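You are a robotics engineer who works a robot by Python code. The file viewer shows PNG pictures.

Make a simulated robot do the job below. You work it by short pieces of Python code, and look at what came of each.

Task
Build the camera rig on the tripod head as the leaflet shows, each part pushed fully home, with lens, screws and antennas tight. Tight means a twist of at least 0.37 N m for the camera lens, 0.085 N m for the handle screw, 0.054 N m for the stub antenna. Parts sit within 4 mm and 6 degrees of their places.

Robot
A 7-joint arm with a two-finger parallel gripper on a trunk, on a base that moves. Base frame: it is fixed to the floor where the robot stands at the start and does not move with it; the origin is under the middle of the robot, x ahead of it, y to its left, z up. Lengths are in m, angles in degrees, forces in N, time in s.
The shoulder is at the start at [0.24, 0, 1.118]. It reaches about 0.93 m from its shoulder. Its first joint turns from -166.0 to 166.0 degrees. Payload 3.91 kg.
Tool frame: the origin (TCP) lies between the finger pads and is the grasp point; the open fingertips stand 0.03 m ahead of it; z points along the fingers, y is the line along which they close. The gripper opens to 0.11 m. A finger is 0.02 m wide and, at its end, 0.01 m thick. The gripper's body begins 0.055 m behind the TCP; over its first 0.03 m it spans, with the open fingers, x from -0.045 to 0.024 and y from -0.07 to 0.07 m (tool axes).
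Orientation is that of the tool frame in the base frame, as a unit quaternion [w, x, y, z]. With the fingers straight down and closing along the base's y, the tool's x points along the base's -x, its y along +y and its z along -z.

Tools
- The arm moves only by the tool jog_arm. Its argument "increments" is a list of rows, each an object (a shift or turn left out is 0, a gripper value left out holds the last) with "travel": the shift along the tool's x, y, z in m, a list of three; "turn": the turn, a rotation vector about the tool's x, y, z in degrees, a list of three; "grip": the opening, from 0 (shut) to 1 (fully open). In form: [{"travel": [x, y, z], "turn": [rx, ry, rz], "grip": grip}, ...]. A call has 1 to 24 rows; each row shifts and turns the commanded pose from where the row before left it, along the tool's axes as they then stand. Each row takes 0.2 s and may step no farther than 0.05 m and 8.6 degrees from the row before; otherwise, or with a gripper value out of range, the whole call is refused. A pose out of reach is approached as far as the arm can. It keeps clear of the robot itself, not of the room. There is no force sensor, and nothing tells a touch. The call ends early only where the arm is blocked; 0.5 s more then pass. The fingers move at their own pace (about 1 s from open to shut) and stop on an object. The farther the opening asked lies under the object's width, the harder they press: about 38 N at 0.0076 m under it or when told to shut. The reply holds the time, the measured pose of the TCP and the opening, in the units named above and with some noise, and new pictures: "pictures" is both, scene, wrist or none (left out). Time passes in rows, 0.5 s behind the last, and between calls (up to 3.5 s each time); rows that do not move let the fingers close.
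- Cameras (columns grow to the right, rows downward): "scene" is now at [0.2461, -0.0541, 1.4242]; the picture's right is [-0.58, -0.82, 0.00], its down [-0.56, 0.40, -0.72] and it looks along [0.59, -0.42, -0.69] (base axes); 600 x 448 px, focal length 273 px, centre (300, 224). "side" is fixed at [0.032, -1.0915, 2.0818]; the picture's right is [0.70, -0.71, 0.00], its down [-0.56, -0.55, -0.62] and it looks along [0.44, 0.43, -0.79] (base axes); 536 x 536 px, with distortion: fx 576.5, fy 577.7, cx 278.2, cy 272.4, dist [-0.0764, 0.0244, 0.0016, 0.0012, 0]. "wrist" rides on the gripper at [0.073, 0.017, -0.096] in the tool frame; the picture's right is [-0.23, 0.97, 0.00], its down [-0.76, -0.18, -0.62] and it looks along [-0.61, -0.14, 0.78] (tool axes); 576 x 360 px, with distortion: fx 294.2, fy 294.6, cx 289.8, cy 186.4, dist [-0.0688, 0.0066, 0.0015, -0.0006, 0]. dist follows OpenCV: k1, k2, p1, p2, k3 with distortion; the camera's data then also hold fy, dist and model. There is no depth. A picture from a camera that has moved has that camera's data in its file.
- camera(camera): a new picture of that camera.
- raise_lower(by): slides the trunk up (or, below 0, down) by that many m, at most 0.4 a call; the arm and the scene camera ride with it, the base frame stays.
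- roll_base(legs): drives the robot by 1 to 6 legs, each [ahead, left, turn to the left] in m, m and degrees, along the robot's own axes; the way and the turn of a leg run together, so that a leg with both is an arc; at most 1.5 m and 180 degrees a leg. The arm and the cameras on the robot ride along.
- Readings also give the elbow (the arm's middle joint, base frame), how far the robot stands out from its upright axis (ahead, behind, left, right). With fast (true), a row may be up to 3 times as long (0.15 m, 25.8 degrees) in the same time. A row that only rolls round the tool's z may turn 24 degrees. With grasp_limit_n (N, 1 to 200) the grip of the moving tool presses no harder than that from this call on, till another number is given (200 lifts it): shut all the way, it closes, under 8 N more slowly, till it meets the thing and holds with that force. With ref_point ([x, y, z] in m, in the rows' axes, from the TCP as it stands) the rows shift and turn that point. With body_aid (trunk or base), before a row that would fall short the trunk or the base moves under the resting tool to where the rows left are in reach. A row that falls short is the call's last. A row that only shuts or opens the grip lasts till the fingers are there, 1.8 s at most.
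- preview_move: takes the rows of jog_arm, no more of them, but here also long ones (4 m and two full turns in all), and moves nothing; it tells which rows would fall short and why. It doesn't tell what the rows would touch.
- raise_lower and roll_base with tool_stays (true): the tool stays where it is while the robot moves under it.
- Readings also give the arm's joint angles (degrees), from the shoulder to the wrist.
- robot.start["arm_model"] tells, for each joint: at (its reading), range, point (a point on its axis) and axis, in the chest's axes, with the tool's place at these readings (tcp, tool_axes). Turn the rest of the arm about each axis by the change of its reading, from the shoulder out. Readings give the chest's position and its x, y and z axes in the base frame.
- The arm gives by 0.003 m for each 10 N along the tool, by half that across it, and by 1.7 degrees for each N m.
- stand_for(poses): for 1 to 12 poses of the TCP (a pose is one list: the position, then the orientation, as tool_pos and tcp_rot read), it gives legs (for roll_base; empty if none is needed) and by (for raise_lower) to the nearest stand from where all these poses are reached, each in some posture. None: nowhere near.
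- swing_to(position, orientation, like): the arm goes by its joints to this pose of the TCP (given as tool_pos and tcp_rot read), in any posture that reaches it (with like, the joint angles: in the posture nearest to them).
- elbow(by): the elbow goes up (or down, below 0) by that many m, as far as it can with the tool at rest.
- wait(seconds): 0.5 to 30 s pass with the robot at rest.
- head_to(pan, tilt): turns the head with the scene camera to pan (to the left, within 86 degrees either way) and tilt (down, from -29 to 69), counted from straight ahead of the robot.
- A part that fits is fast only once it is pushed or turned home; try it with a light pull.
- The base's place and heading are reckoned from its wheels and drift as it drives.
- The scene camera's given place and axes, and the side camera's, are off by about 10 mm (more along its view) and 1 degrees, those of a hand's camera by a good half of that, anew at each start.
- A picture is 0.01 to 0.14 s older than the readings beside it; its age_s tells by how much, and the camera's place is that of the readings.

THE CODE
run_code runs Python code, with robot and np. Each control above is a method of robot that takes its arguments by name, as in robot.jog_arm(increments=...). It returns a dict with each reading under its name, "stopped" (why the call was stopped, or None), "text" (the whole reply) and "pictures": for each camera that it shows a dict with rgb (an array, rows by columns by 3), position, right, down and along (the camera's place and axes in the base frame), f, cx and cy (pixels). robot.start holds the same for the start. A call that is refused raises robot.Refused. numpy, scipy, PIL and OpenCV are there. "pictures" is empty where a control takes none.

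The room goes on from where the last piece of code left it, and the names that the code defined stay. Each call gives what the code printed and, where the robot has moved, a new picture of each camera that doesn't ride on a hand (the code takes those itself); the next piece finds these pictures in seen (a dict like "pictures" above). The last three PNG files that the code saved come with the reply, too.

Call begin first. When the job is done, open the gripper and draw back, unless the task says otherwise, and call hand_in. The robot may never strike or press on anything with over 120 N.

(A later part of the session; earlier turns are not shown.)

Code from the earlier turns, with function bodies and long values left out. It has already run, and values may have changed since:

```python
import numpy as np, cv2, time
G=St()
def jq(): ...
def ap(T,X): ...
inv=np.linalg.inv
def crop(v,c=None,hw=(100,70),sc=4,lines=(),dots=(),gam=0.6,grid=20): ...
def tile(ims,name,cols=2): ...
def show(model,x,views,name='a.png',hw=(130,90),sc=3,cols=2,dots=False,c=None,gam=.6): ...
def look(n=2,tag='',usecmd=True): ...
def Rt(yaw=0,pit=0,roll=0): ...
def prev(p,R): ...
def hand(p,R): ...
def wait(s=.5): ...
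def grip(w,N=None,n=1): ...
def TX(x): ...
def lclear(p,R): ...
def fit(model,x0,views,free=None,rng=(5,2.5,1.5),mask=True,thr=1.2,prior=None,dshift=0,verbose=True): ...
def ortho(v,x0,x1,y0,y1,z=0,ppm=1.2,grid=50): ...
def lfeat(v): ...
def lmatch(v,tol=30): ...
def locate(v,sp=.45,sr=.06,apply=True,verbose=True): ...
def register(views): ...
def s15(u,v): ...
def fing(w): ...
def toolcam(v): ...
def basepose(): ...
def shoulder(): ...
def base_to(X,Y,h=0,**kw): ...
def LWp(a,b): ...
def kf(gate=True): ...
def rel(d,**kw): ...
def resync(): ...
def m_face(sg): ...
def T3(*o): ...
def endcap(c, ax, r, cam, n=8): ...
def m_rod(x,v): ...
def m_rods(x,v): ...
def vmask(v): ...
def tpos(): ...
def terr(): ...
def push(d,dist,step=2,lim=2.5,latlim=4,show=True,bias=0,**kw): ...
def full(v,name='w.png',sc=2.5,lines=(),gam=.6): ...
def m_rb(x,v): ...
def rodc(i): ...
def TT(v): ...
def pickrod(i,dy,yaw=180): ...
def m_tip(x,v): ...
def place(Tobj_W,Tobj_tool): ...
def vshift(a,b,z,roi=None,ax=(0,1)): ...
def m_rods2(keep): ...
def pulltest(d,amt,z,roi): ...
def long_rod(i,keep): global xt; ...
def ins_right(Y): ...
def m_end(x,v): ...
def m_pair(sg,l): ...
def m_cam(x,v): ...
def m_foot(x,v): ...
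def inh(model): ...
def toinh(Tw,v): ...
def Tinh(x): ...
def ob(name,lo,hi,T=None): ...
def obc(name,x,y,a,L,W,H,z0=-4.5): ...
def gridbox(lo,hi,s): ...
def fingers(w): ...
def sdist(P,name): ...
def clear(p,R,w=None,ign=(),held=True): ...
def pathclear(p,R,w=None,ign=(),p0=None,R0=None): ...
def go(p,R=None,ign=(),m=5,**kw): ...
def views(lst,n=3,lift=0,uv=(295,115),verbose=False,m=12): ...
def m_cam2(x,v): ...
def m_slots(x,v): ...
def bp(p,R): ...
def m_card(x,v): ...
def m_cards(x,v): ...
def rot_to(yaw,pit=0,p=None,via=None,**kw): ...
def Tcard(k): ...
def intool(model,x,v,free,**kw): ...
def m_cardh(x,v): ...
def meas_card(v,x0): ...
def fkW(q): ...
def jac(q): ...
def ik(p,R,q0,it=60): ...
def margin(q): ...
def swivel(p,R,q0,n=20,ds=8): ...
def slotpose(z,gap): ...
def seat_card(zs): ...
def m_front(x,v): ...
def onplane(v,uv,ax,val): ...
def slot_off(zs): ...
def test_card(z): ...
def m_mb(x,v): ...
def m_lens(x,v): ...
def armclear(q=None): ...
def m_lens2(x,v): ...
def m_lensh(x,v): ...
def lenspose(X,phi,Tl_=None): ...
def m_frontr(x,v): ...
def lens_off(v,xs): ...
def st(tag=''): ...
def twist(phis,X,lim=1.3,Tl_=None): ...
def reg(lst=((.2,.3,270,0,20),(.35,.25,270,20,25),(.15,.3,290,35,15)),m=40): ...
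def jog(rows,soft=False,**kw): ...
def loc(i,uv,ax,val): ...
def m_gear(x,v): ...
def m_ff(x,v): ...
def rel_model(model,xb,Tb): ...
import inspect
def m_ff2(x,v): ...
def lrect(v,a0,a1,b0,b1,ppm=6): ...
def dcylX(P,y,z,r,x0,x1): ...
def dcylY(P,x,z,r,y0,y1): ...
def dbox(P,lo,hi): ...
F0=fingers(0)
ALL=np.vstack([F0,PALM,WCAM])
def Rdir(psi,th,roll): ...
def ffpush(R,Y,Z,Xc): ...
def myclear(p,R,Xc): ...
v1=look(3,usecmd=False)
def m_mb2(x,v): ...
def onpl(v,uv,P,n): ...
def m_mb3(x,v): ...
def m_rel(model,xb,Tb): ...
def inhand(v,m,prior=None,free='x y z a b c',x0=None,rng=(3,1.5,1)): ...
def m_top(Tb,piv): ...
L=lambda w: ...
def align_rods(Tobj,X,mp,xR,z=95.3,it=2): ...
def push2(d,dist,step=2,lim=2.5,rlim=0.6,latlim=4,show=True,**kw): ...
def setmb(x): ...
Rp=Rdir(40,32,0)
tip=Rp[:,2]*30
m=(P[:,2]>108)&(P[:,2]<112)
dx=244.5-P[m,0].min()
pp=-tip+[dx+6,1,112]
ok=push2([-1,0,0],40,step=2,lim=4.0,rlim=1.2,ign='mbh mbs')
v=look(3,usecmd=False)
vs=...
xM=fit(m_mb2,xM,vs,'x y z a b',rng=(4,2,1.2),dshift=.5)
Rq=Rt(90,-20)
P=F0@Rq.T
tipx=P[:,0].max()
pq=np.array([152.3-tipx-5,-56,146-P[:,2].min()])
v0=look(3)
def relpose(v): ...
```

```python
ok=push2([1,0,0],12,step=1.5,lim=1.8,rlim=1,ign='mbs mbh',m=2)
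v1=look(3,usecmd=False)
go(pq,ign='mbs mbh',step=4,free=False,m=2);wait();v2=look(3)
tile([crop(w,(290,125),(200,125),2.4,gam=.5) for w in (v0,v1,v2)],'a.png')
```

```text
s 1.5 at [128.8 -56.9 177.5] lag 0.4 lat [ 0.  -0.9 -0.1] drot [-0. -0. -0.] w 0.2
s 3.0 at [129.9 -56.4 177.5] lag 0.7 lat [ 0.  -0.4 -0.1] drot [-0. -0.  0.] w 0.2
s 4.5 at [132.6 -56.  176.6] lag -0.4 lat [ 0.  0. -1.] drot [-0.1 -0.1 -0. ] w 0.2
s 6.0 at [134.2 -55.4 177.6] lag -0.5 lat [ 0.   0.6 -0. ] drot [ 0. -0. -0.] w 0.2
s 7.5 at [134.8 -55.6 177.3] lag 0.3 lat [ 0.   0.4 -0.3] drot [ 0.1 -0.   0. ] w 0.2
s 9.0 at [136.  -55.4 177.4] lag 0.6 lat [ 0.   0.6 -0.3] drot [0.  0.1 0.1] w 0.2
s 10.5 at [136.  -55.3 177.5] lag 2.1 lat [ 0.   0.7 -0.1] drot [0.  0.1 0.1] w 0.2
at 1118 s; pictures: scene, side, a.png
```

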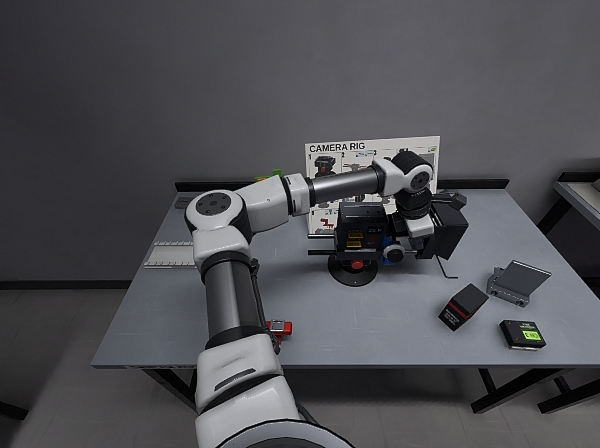

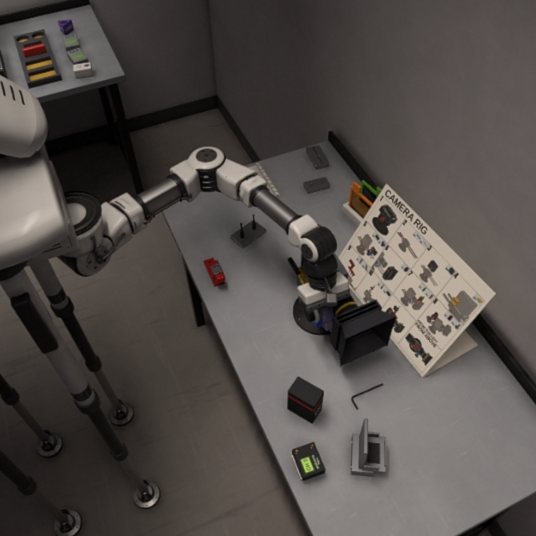

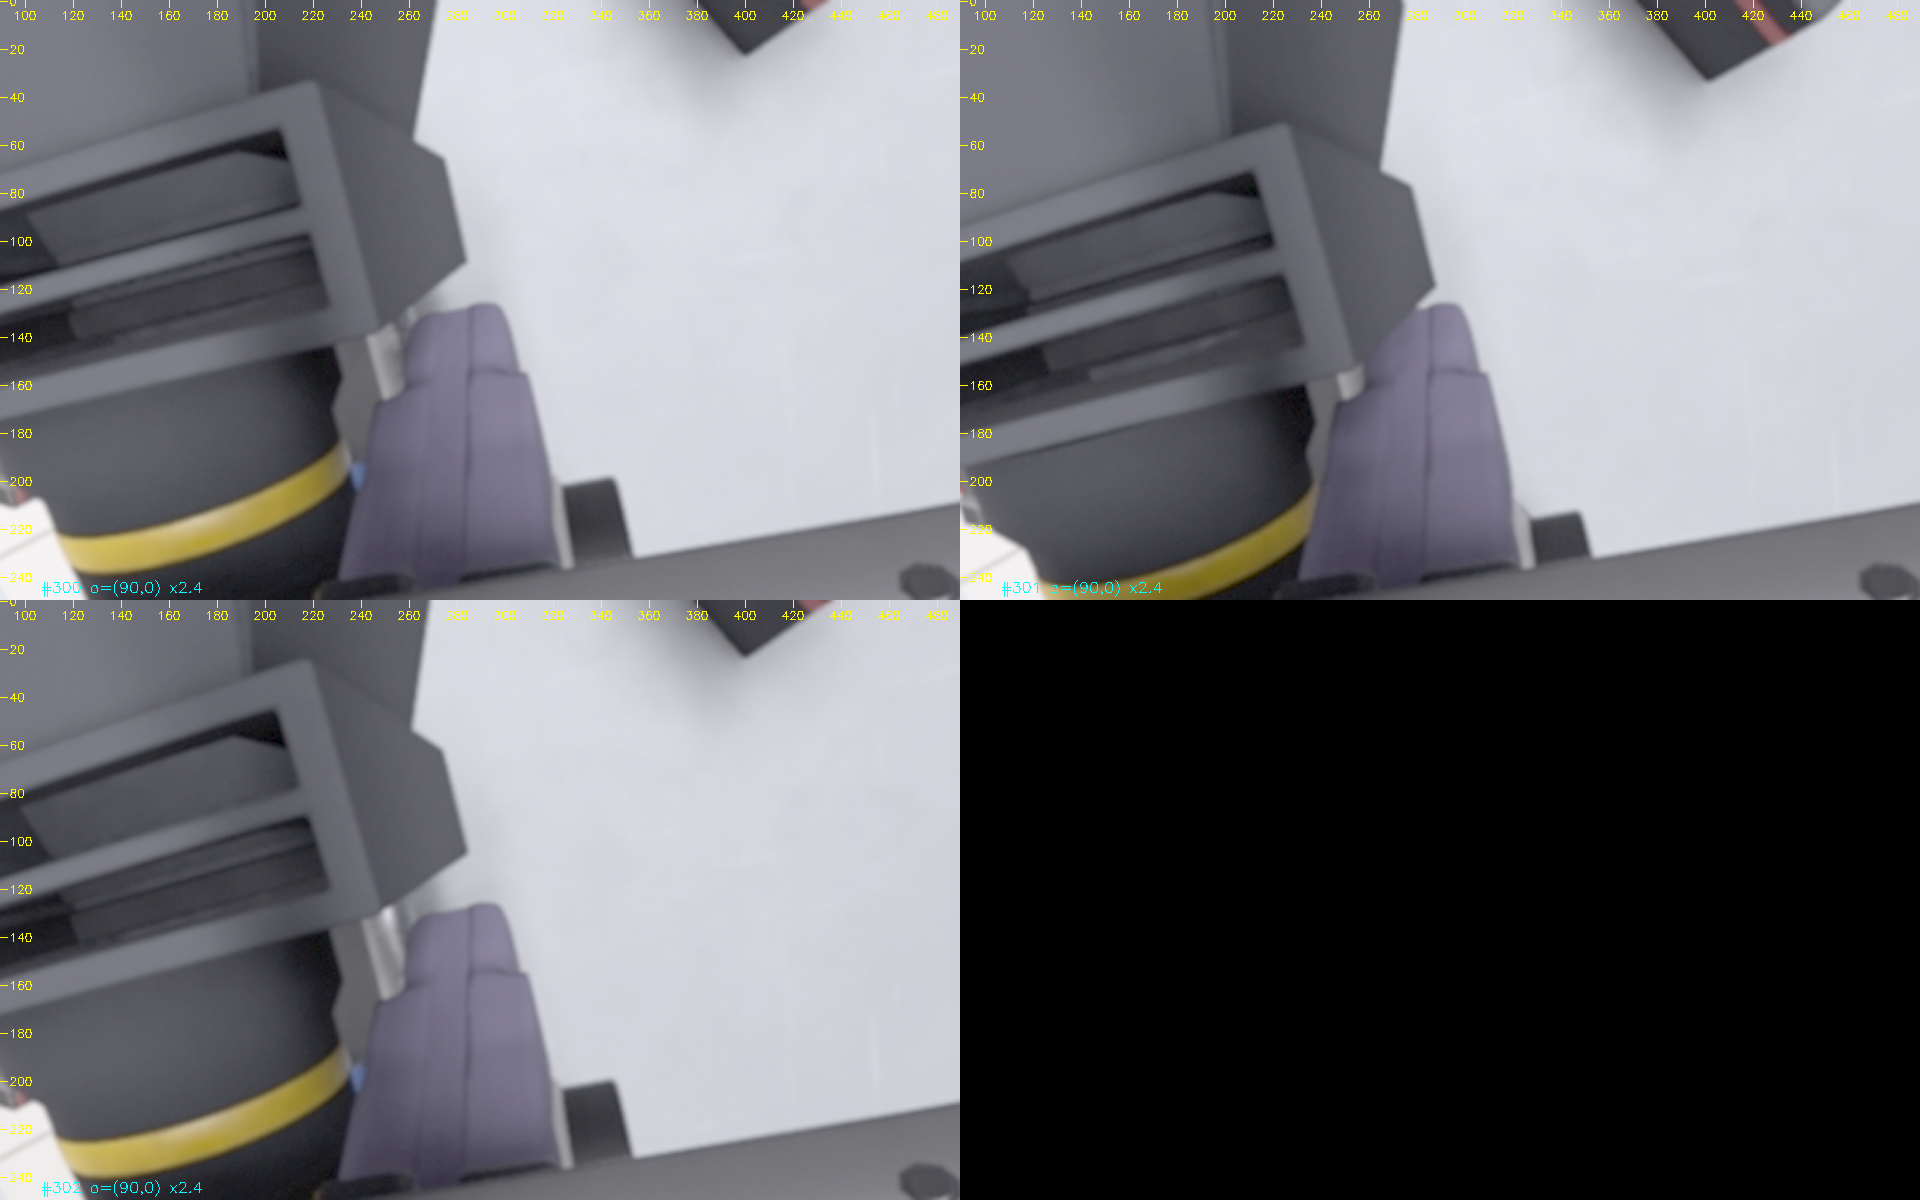

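```python
go(pq+[-25,0,110],m=2);grip(90,N=200);go([160,-20,315],Rt(90))
vs=views([(90,0,220,[165,0,220]),(180,0,220,[160,0,215]),(180,-25,220,[156,-20,200])],n=3,verbose=True)
xM1=fit(m_mb2,xM,vs,'x y z a b',rng=(4,2,1.2),dshift=.5)
print({k:round(xM[k],2) for k in 'xyzab'})
show(m_mb2,xM1,vs,hw=(150,100),sc=3,gam=.45)
```

```text
d=220 t 1122.7 p [180.2   3.7 319.3] err [-1.2  0.4 -0.6] [-0.3  0.2 -0.2] w 89.6 q [ -0. 106.  90.  62.  76.  98.  26.] elb [-122. -183.  468.] (222, 'fore', 'body')
d=220 t 1126.8 p [156.1  17.8 315.3] err [-0.6  1.2  0.3] [-0.5  0.   0. ] w 89.6 q [ -3. 109.  95.  63.  70.  94. -60.] elb [-139. -187.  484.] (228, 'fore', 'body')
d=220 t 1128.7 p [153.8 -46.  299.4] err [1.1 1.2 1.7] [-0.3 -0.1  0.1] w 89.6 q [-14. 108.  88. 100.  96.  87. -87.] elb [-204. -189.  482.] (203, 'fore', 'mbh')
fit n [115, 99, 80] med 0.16 x=153.82(0.35) y=0.13(0.36) z=94.44(0.37) a=1.28(0.06) b=0.16(0.07)
 shifts [[-0.0, 0.3, 0.2], [-0.2, 0.0, -0.2], [0.2, -0.3, 0.0]]
{'x': 152.29, 'y': 0.85, 'z': 94.65, 'a': -0.35, 'b': 0.25}
at 1129 s; pictures: scene, side, a.png
```

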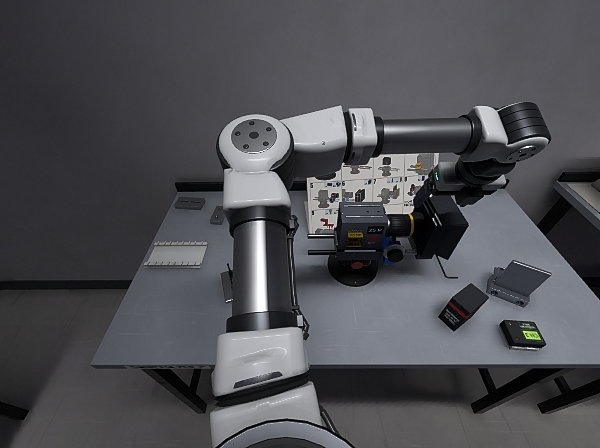

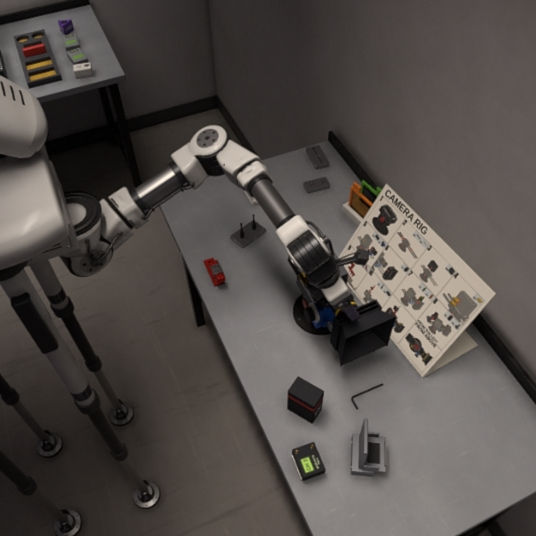

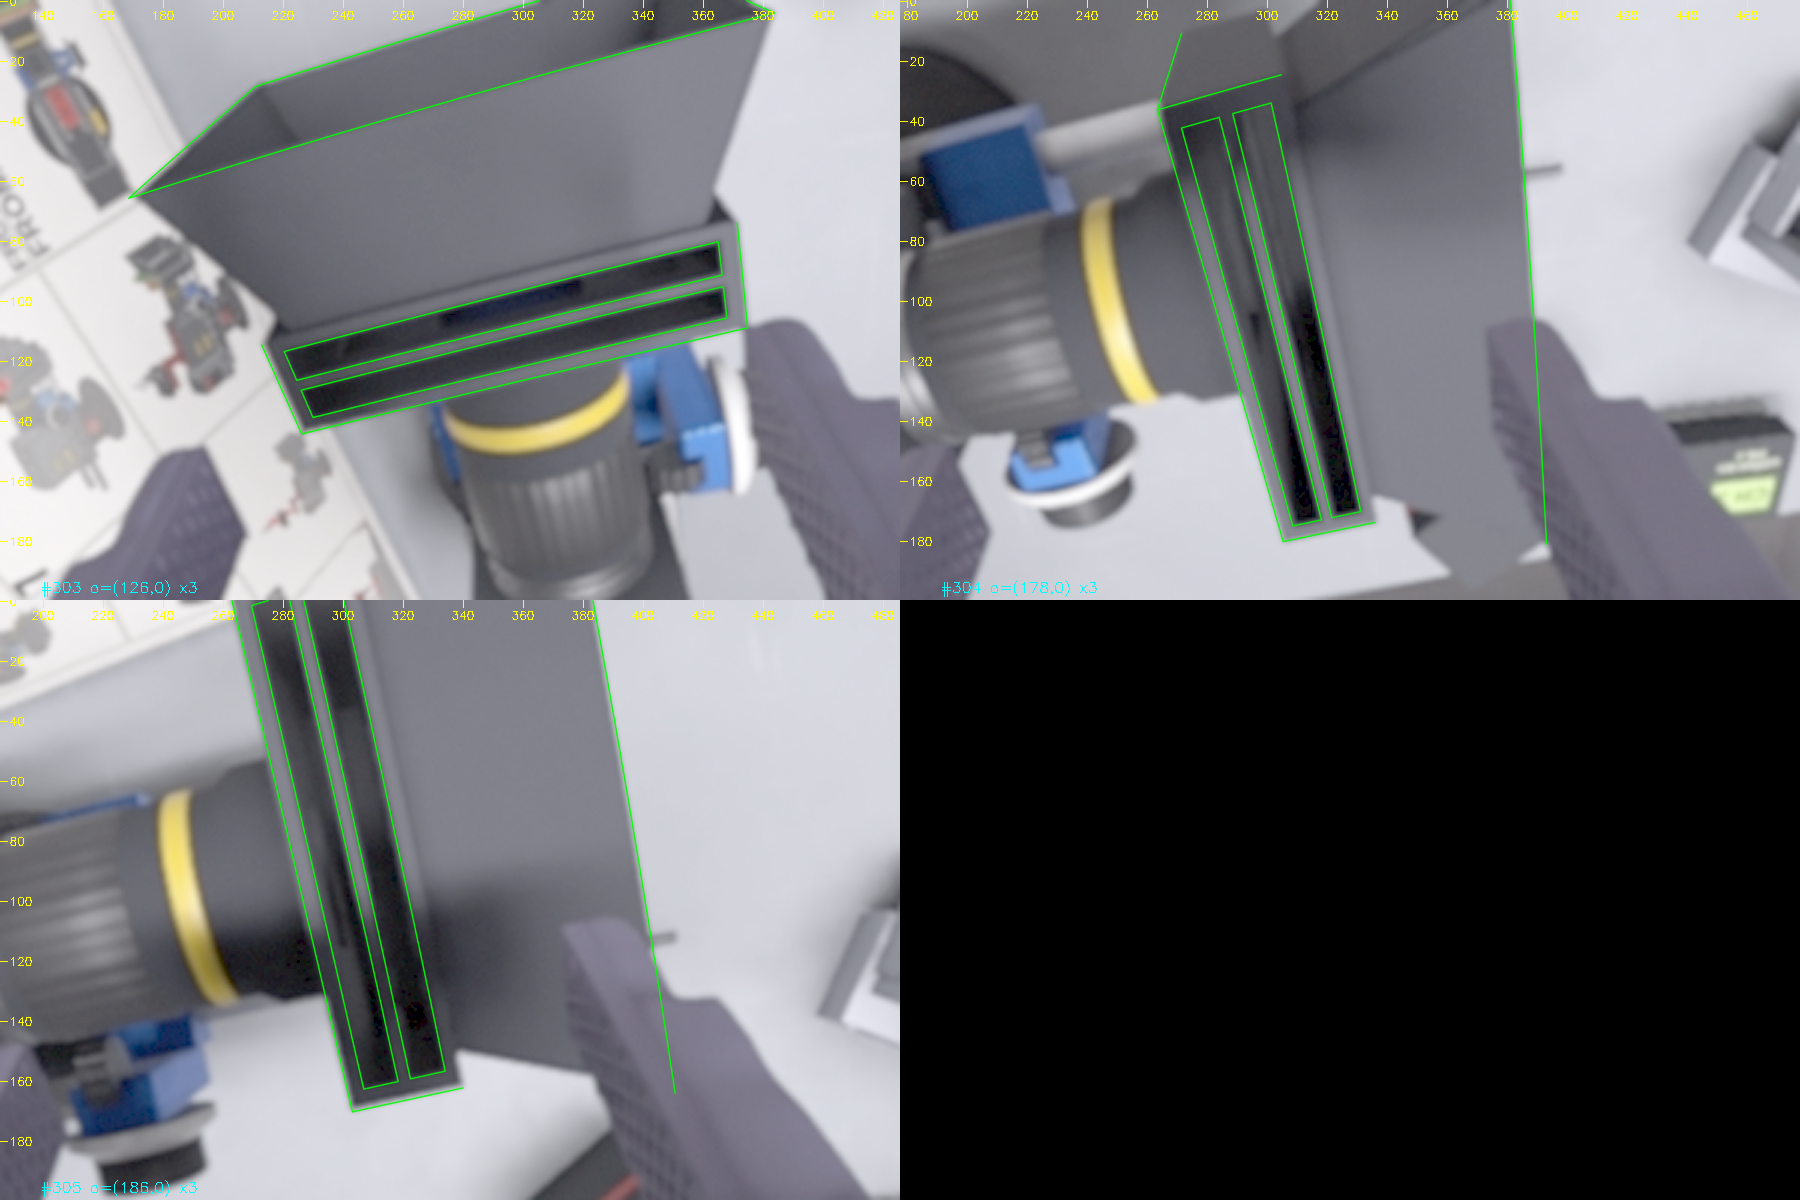

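```python
go([90,-90,290],Rt(180));grip(0,N=20)
pq=np.array([43.,-80,161]);print(clear(pq,Rt(180),0,ign=('ffk',)))
go(pq+[0,0,100]);go(pq,ign='ffk',m=3,step=15);wait();st()
v0=look(3)
ok=push2([1,0,0],14,step=1.5,lim=1.8,rlim=1,ign='ffk fft',m=2)
v1=look(3,usecmd=False)
go(pq,ign='ffk fft',step=4,free=False,m=2);wait();v2=look(3)
tile([crop(w,(310,125),(120,100),4,gam=.6) for w in (v0,v1,v2)],'a.png')
```

```text
[(np.float64(8.6), 'fing', 'fft'), (np.float64(18.0), 'palm', 'body'), (np.float64(23.0), 'wcam', 'body')]
 t 1137.4 p [ 41.9 -81.1 162.9] err [-1.  -1.   1.8] [-0.6  0.3 -0.1] w 0.1 q [-29.  94.  93. 105.  87.  87. -76.] elb [-298. -196.  388.] (96, 'fore', 'body')
s 1.5 at [ 43.7 -80.  163. ] lag 0.8 lat [ 0. -0.  2.] drot [-0.  -0.   0.1] w 0.1
s 3.0 at [ 45.3 -79.6 161.7] lag 0.7 lat [0.  0.4 0.7] drot [-0. -0.  0.] w 0.1
s 4.5 at [ 46.7 -80.3 161. ] lag 0.8 lat [ 0.  -0.3  0. ] drot [ 0.  -0.1  0. ] w 0.1
s 6.0 at [ 49.  -81.2 161.5] lag -0.0 lat [ 0.  -1.2  0.5] drot [-0.1 -0.1  0. ] w 0.1
s 7.5 at [ 49.6 -81.1 161.1] lag 0.9 lat [ 0.  -1.1  0.1] drot [ 0.  -0.1  0.1] w 0.1
s 9.0 at [ 50.9 -81.1 161.6] lag 1.1 lat [ 0.  -1.1  0.6] drot [-0.  -0.1  0.1] w 0.1
s 10.5 at [ 52.9 -81.6 161.7] lag 0.6 lat [ 0.  -1.6  0.7] drot [ 0.  -0.1  0. ] w 0.1
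s 12.0 at [ 53.3 -81.6 161.8] lag 1.7 lat [ 0.  -1.6  0.8] drot [ 0.  -0.   0.1] w 0.1
s 13.5 at [ 55.4 -81.2 162.2] lag 1.1 lat [ 0.  -1.2  1.2] drot [-0.   0.   0.1] w 0.1
s 14.0 at [ 56.1 -80.7 161.3] lag 0.9 lat [ 0.  -0.7  0.3] drot [0.1 0.  0.1] w 0.1
at 1144 s; pictures: scene, side, a.png
```

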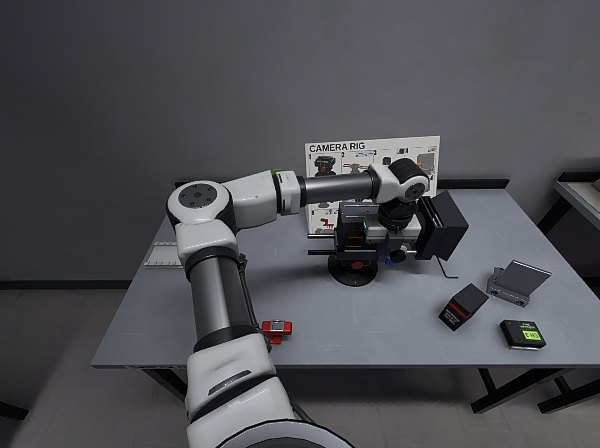

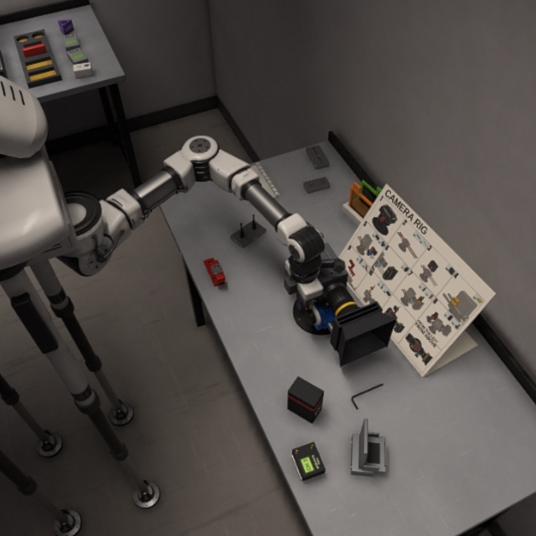

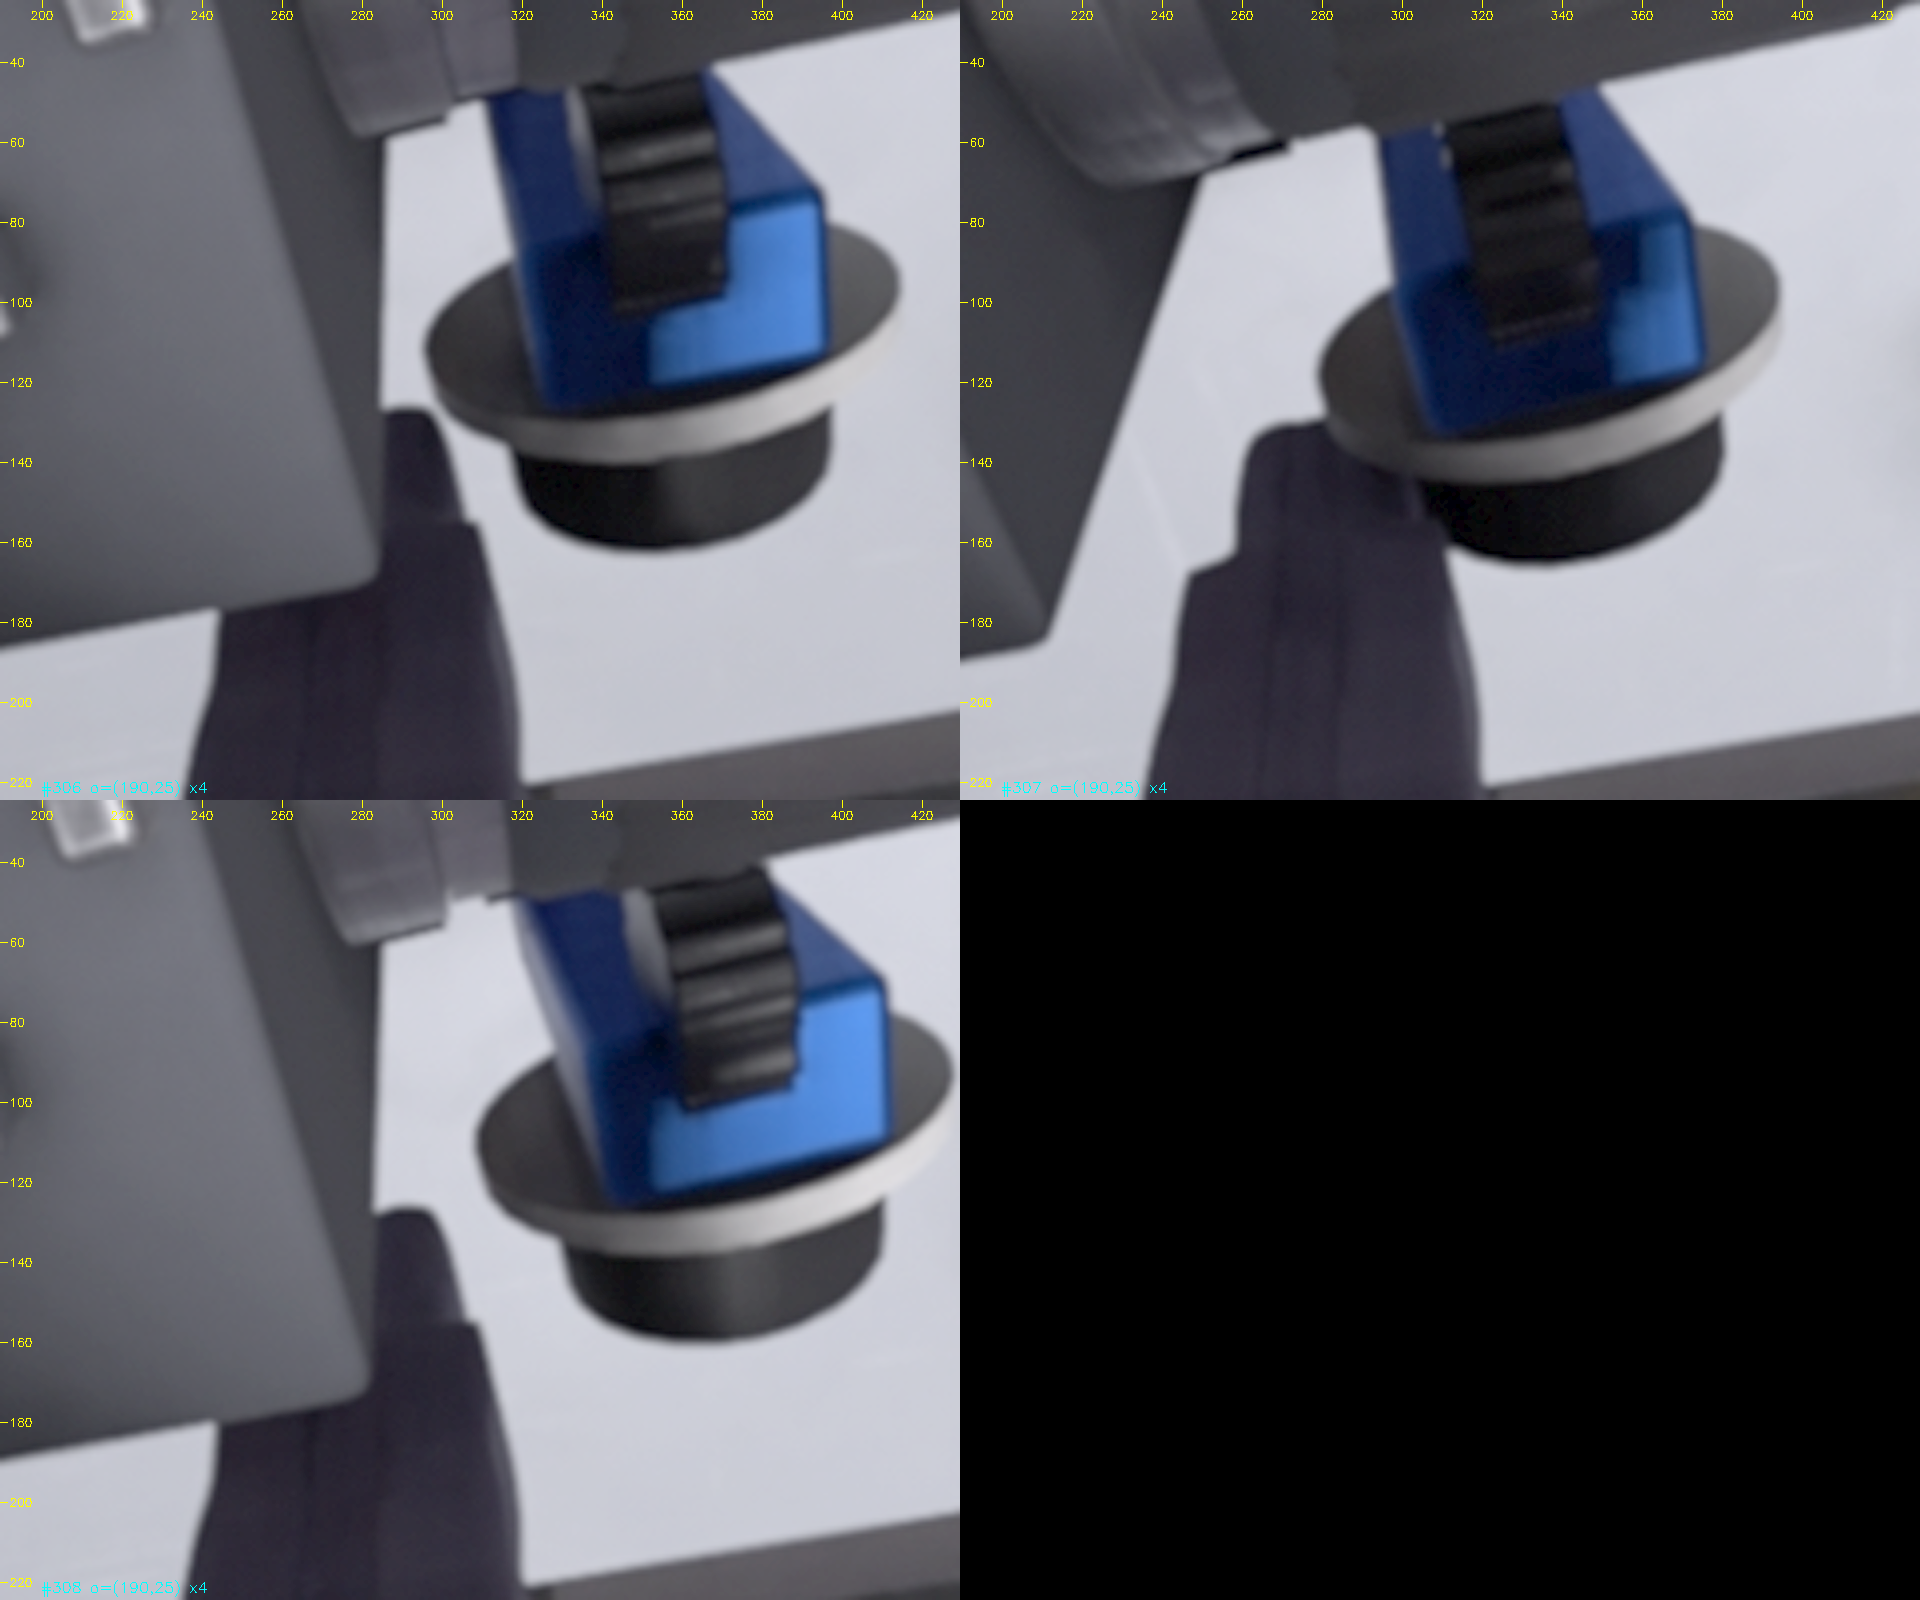

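```python
go(pq+[0,0,100],ign='ffk',m=2)
def dhood(A,X0):
    t=np.clip((A[:,0]-X0-26)/42.7,0,1);hw=52+14*t;zt=95.3+120+18.5*t;zb=95.3+25-12*t
    q=np.c_[np.maximum(X0+26-A[:,0],A[:,0]-X0-68.7),abs(A[:,1])-hw,np.maximum(zb-A[:,2],A[:,2]-zt)]
    return (np.linalg.norm(np.maximum(q,0),axis=1)+np.minimum(q.max(1),0)).min()
def ffpush2(R,Y,Z,Xc,extra=0):
    P=F0@R.T;tip=np.array([0,0,30.])@R.T;P=P-tip+[0,Y,Z]
    m=(P[:,2]<107.5)&(abs(P[:,1])<44.6)
    if not m.any(): return None
    k=np.where(m)[0][P[m,0].argmin()];dx=Xc+17.8-P[k,0];p=-tip+[dx+extra,Y,Z];A=ALL@R.T+p
    d=dict(rod=min(dcylX(A,s*30,95.5,7.5,59,216) for s in(1,-1)),lens=min(dcylX(A,0,168.3,30,55,135),dcylX(A,0,168.3,32.5,135,154)),
           tower=dbox(A,[Xc-14,-61,82],[Xc+14,-46,160]),disc=dcylY(A,Xc,140.3,25.5,-68,-61),knob=dcylY(A,Xc,140.3,19,-86,-68),
           stage=dbox(A,[152.3,-57.5,110],[179,57.5,220.3]),br=dbox(A,[152.3,-44.5,82],[182,44.5,110]),hood=dhood(A,152.3))
    return min(d.values()),d,p,P[k]+[dx,0,0]
best=[]
for psi in (8,12,16,20,24):
  for th in (10,15,20,25,30):
    for roll in (0,90,-90):
      R=Rdir(psi,th,roll)
      for Y in(-15,-10,-5):
        for Z in (108,110,112,114):
            a=ffpush2(R,Y,Z,78);b=ffpush2(R,Y,Z,78,7)
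            if a:
                w=a if a[0]<b[0] else b
                best.append((round(w[0],1),psi,th,roll,Y,Z,a[3].round(0).tolist(),min(w[1],key=w[1].get)))
best.sort(reverse=True,key=lambda a:a[0])
for b in best[:20]: print(b)
```

```text
(np.float64(2.7), 16, 30, 90, -10, 114, [96.0, -18.0, 105.0], 'disc')
(np.float64(2.7), 20, 15, 90, -15, 114, [96.0, -21.0, 104.0], 'rod')
(np.float64(2.6), 16, 25, 90, -10, 114, [96.0, -17.0, 105.0], 'stage')
(np.float64(2.3), 16, 20, 90, -10, 114, [96.0, -16.0, 105.0], 'stage')
(np.float64(2.3), 16, 25, 90, -10, 112, [96.0, -15.0, 106.0], 'stage')
(np.float64(2.3), 16, 30, 90, -10, 112, [96.0, -16.0, 106.0], 'stage')
(np.float64(2.2), 16, 20, 90, -15, 112, [96.0, -20.0, 106.0], 'disc')
(np.float64(2.2), 20, 15, -90, -15, 114, [96.0, -21.0, 104.0], 'stage')
(np.float64(2.1), 24, 15, 90, -15, 114, [96.0, -21.0, 104.0], 'rod')
(np.float64(2.0), 16, 25, 90, -10, 110, [96.0, -14.0, 107.0], 'stage')
(np.float64(1.9), 16, 15, 90, -15, 114, [96.0, -20.0, 104.0], 'disc')
(np.float64(1.9), 16, 15, -90, -15, 114, [96.0, -20.0, 104.0], 'disc')
(np.float64(1.9), 16, 25, 90, -15, 112, [96.0, -20.0, 106.0], 'disc')
(np.float64(1.9), 20, 20, 90, -15, 112, [96.0, -21.0, 106.0], 'stage')
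(np.float64(1.9), 20, 20, 90, -15, 114, [96.0, -22.0, 105.0], 'stage')
(np.float64(1.8), 16, 20, 90, -15, 114, [96.0, -21.0, 105.0], 'disc')
(np.float64(1.8), 16, 20, 90, -10, 112, [96.0, -15.0, 106.0], 'rod')
(np.float64(1.8), 16, 30, 90, -10, 108, [96.0, -14.0, 105.0], 'stage')
(np.float64(1.8), 16, 30, 90, -10, 110, [96.0, -14.0, 107.0], 'stage')
(np.float64(1.7), 16, 15, 90, -15, 112, [96.0, -19.0, 106.0], 'rod')
at 1145 s; pictures: scene, side
```

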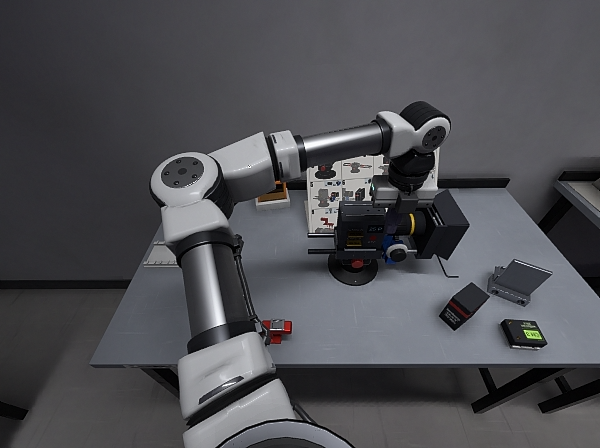

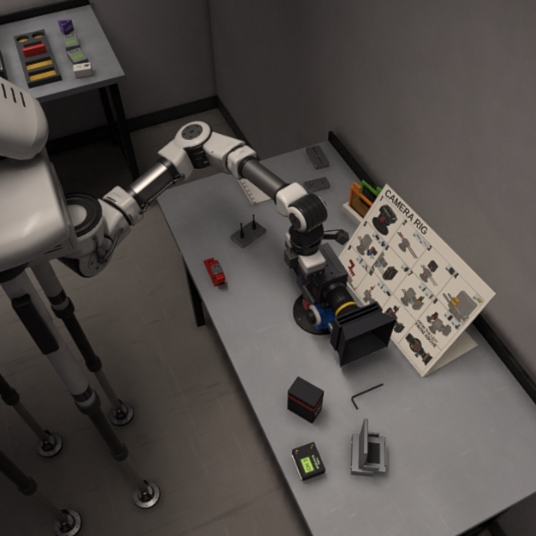

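```python
setmb(xM1)
go([120,-40,320],Rt(180));grip(84,N=200)
pg=ap(TX(xM1),np.array([34.3,0,140.]))-Rt(180)[:,1]*.4;Rg=Rt(180.6)
print(pg,clear(pg,Rg))
go(pg+[0,0,70],Rg);go(pg,m=2,step=12);wait();st()
va=look(2);xa=fit(m_mb2,xM1,[va],'x y a',rng=(3,1.5,1));print((inv(TT(va))@TX(xa))[:3,3])
grip(0,N=6,n=3);wait(.5);grip(0,N=30,n=2);st()
G.ign=('mbs','mbh')
ok=push2([1,0,0],23,step=2,lim=2.8,rlim=1.0,m=1);print(ok)
v=look(2,usecmd=False);xb=fit(m_mb2,dict(xa,x=xa['x']+(v['tp']-va['tp'])[0]),[v],'x y a',rng=(3,1.5,1));full(v)
```

```text
[188.0982   0.9073 234.3469] [(np.float64(3.8), 'fing', 'lensf'), (np.float64(6.4), 'fing', 'lens'), (np.float64(7.3), 'fing', 'mbh')]
 t 1150.6 p [186.6   0.9 233. ] err [-1.3  0.  -1.2] [-0.4  0.1  0.1] w 84.5 q [ -1.  99.  91.  67.  81.  93. -67.] elb [-128. -172.  418.] (146, 'fore', 'mbh')
fit n [45] med 0.31 x=154.19(0.10) y=0.60(0.12) a=1.81(0.20)
[  1.0085 -32.1302 138.981 ]
 t 1154.1 p [187.5   0.4 234.7] err [-0.4 -0.6  0.5] [-0.3  0.2 -0.1] w 68.6 q [ -1.  99.  91.  67.  81.  93. -67.] elb [-127. -173.  418.] (146, 'fore', 'mbh')
s 2.0 at [189.2   1.1 234.9] lag 0.9 lat [0.  0.2 0.6] drot [-0.   0.6  0. ] w 68.5
s 4.0 at [191.2   1.5 233.9] lag 0.9 lat [ 0.   0.5 -0.4] drot [ 0.   0.4 -0. ] w 68.5
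s 6.0 at [194.    0.9 234.1] lag 0.1 lat [ 0.  -0.  -0.3] drot [ 0.   0.4 -0.1] w 68.5
s 8.0 at [194.9   0.5 233.6] lag 1.2 lat [ 0.  -0.4 -0.8] drot [0.1 0.5 0. ] w 68.5
s 10.0 at [197.2   0.6 233.6] lag 0.9 lat [ 0.  -0.3 -0.8] drot [ 0.   0.4 -0.1] w 68.5
s 12.0 at [199.7   1.1 233.8] lag 0.4 lat [ 0.   0.2 -0.5] drot [-0.1  0.3 -0.1] w 68.5
s 14.0 at [202.9   0.1 233. ] lag -0.8 lat [ 0.  -0.8 -1.4] drot [-0.   0.3  0. ] w 68.5
s 16.0 at [203.1   0.6 234.1] lag 1.0 lat [ 0.  -0.3 -0.3] drot [0.  0.4 0. ] w 68.5
s 18.0 at [205.3   0.2 234.2] lag 0.8 lat [ 0.  -0.7 -0.2] drot [ 0.   0.4 -0. ] w 68.5
s 20.0 at [208.   -0.6 233.6] lag 0.1 lat [ 0.  -1.6 -0.8] drot [ 0.1  0.4 -0. ] w 68.5
s 22.0 at [209.9   0.  234.1] lag 0.2 lat [ 0.  -0.9 -0.3] drot [ 0.1  0.4 -0. ] w 68.5
s 23.0 at [210.4  -0.  234.1] lag 0.7 lat [ 0.  -1.  -0.3] drot [ 0.1  0.4 -0. ] w 68.5
True
fit n [67] med 0.16 x=177.30(0.05) y=0.28(0.09) a=0.56(0.11)
at 1162 s; pictures: scene, side, w.png
```

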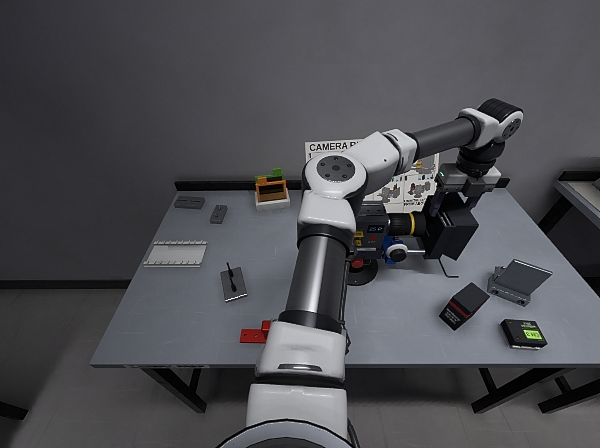

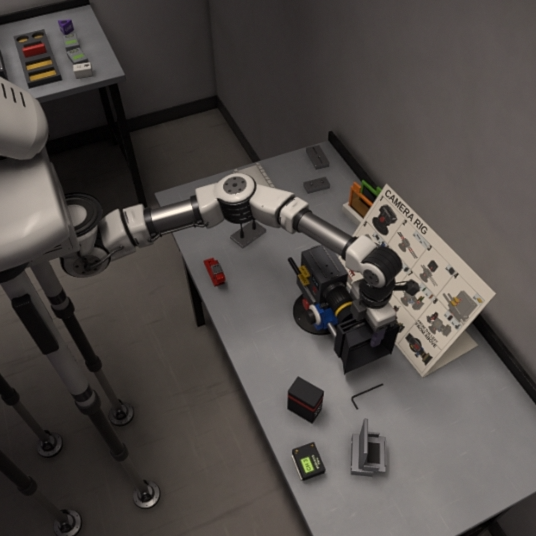

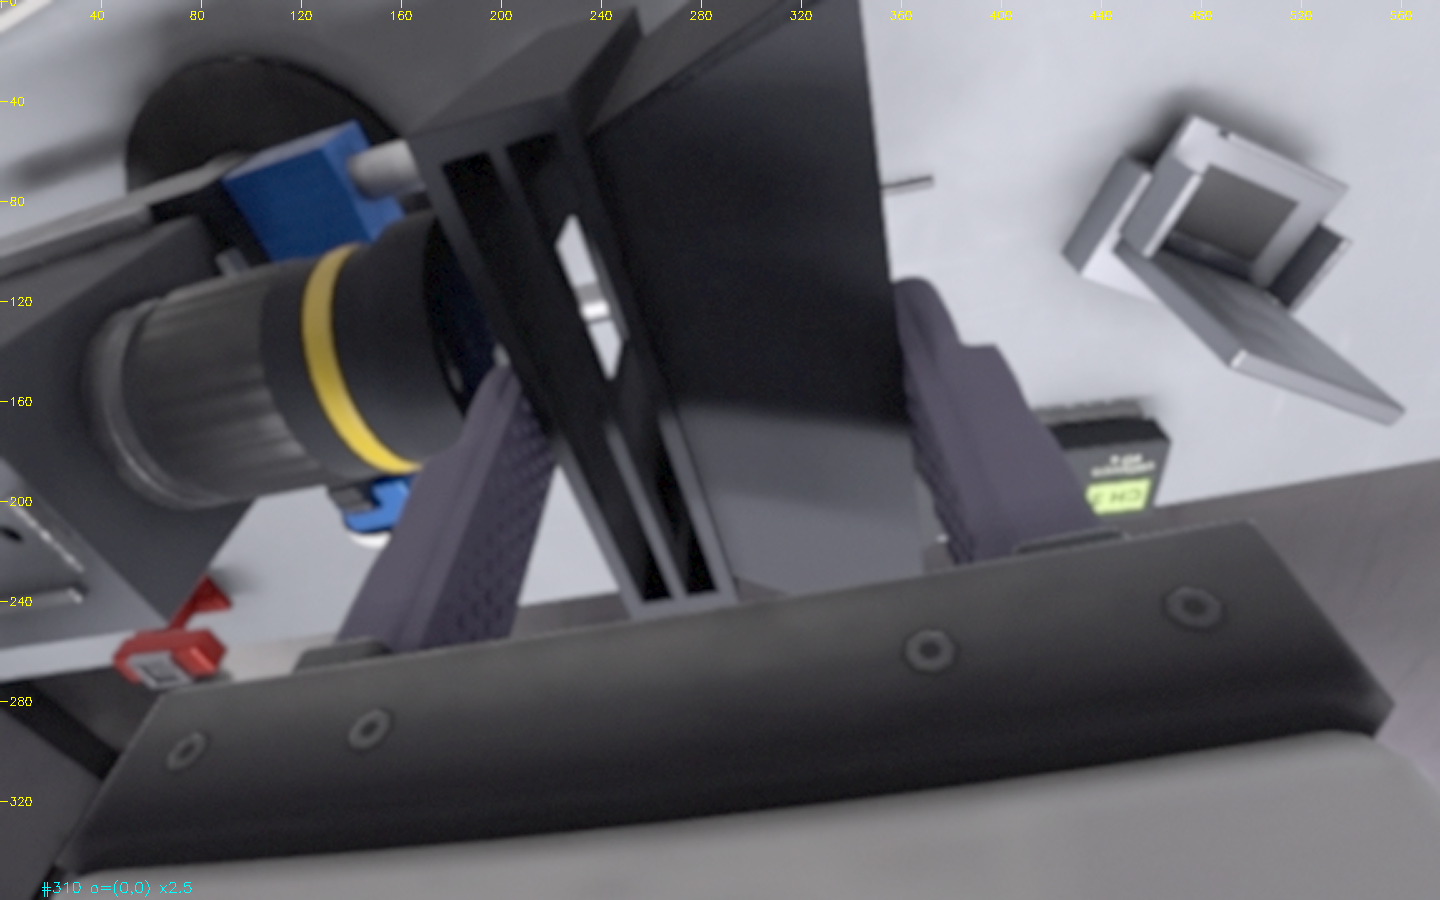

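```python
grip(80,N=200,n=3);wait();G.ign=()
xM2=dict(xM,x=177.3,y=0.3,a=0.5);setmb(xM2)
rel([0,0,30],m=1,step=8);rel([0,0,50],m=1)
src=inspect.getsource(ffpush2).replace('[152.3,-57.5,110],[179,','[177,-57.5,110],[204,').replace('[152.3,-44.5,82],[182,','[177,-44.5,82],[207,').replace('dhood(A,152.3)','dhood(A,177)');exec(src)
best=[]
for psi in (16,20,24,28):
  for th in (15,20,25):
    for roll in (0,90,-90):
      R=Rdir(psi,th,roll)
      for Y in(-10,-5,0):
        for Z in (110,112,114):
            a=ffpush2(R,Y,Z,78);b=ffpush2(R,Y,Z,78,8)
            if a:
                w=a if a[0]<b[0] else b
                best.append((round(w[0],1),psi,th,roll,Y,Z,a[3].round(0).tolist(),min(w[1],key=w[1].get)))
best.sort(reverse=True,key=lambda a:a[0])
for b in best[:10]+[b for b in best if b[3]==0][:10]: print(b)
```

```text
(np.float64(3.3), 16, 20, 90, -10, 114, [96.0, -16.0, 105.0], 'disc')
(np.float64(3.3), 16, 20, -90, -10, 114, [96.0, -16.0, 105.0], 'disc')
(np.float64(3.3), 16, 25, 90, -10, 112, [96.0, -15.0, 106.0], 'disc')
(np.float64(3.3), 16, 25, -90, -10, 112, [96.0, -15.0, 106.0], 'disc')
(np.float64(3.0), 16, 25, 90, -10, 114, [96.0, -17.0, 105.0], 'disc')
(np.float64(3.0), 16, 25, -90, -10, 114, [96.0, -17.0, 105.0], 'disc')
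(np.float64(3.0), 20, 20, 90, -10, 114, [96.0, -17.0, 105.0], 'hood')
(np.float64(2.8), 16, 25, -90, -5, 114, [96.0, -12.0, 105.0], 'stage')
(np.float64(2.6), 16, 20, -90, -5, 114, [96.0, -11.0, 105.0], 'stage')
(np.float64(2.5), 16, 20, 90, -5, 114, [96.0, -11.0, 105.0], 'knob')
(np.float64(-0.7), 20, 15, 0, -10, 110, [96.0, -15.0, 104.0], 'disc')
(np.float64(-1.0), 20, 15, 0, -10, 112, [96.0, -15.0, 106.0], 'disc')
(np.float64(-1.0), 20, 15, 0, -10, 114, [96.0, -16.0, 104.0], 'disc')
(np.float64(-2.2), 16, 15, 0, -5, 110, [96.0, -9.0, 104.0], 'disc')
(np.float64(-2.3), 16, 15, 0, -5, 112, [96.0, -9.0, 106.0], 'disc')
(np.float64(-2.5), 16, 15, 0, -10, 110, [96.0, -14.0, 104.0], 'disc')
(np.float64(-2.5), 16, 15, 0, -10, 112, [96.0, -14.0, 106.0], 'disc')
(np.float64(-2.5), 16, 15, 0, -10, 114, [96.0, -15.0, 104.0], 'disc')
(np.float64(-2.6), 16, 15, 0, -5, 114, [96.0, -10.0, 104.0], 'disc')
(np.float64(-2.8), 16, 25, 0, -10, 110, [96.0, -15.0, 105.0], 'disc')
at 1166 s; pictures: scene, side
```

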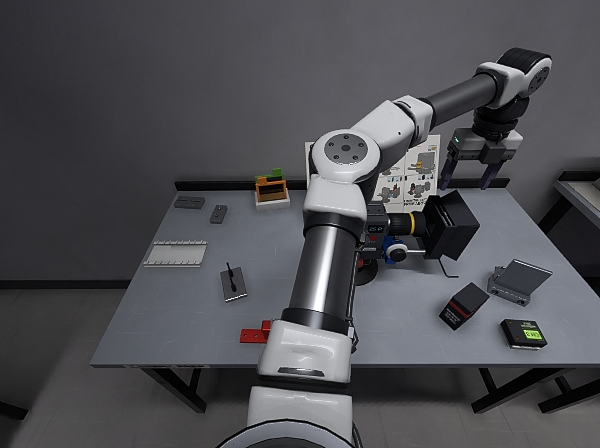

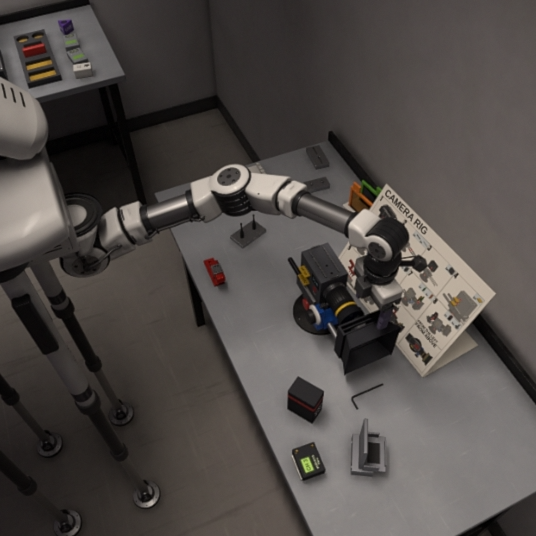

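```python
from scipy.optimize import differential_evolution
def cost(x):
    R=Rdir(*x[:3]);a=ffpush2(R,x[3],x[4],78);b=ffpush2(R,x[3],x[4],78,6)
    if not a: return 50
    zlow=(F0@R.T+a[2])[:,2].min()
    return -min(a[0],b[0])+max(0,-22-a[3][1])+max(0,zlow-103)
for rr in ((-135,0),(0,135)):
    s=differential_evolution(cost,[(8,35),(5,35),rr,(-18,0),(105,116)],popsize=8,maxiter=25,seed=1,polish=False)
    R=Rdir(*s.x[:3]);print(s.x.round(1),s.fun,ffpush2(R,s.x[3],s.x[4],78)[1:],ffpush2(R,s.x[3],s.x[4],78,6)[1])
```

```text
[ 17.8  30.1 -96.3  -8.5 111.2] -4.738455966728525 ({'rod': np.float64(4.825571805507495), 'lens': np.float64(5.003714429650877), 'tower': np.float64(9.037132447668592), 'disc': np.float64(4.738455966728525), 'knob': np.float64(9.762302441313611), 'stage': np.float64(9.843845743917065), 'br': np.float64(38.006298060405676), 'hood': np.float64(35.07456121192705)}, array([112.1678, -33.258 , 126.2494]), array([ 95.8   , -13.5805, 107.3813])) {'rod': np.float64(4.825571805507495), 'lens': np.float64(5.003714429650877), 'tower': np.float64(14.6821115696721), 'disc': np.float64(10.12001239289594), 'knob': np.float64(15.339917190954788), 'stage': np.float64(4.861296034776872), 'br': np.float64(38.006298060405676), 'hood': np.float64(29.898496945640815)}
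[ 20.2  28.3 101.7 -12.3 113.4] -6.504199204901667 ({'rod': np.float64(6.511902519133571), 'lens': np.float64(7.977221814858751), 'tower': np.float64(10.9399925445304), 'disc': np.float64(6.570082354233378), 'knob': np.float64(9.134495383393299), 'stage': np.float64(9.370620974584847), 'br': np.float64(48.653353415599), 'hood': np.float64(9.794236670652381)}, array([114.7372, -37.109 , 127.6323]), array([ 95.8   , -19.8401, 106.5808])) {'rod': np.float64(6.511902519133571), 'lens': np.float64(7.548931073647951), 'tower': np.float64(16.53922231923768), 'disc': np.float64(12.215406546713437), 'knob': np.float64(11.180645447971072), 'stage': np.float64(7.444351032675915), 'br': np.float64(42.917848617715386), 'hood': np.float64(7.989564342634314)}
at 1166 s; pictures: none, as the robot has not moved
```

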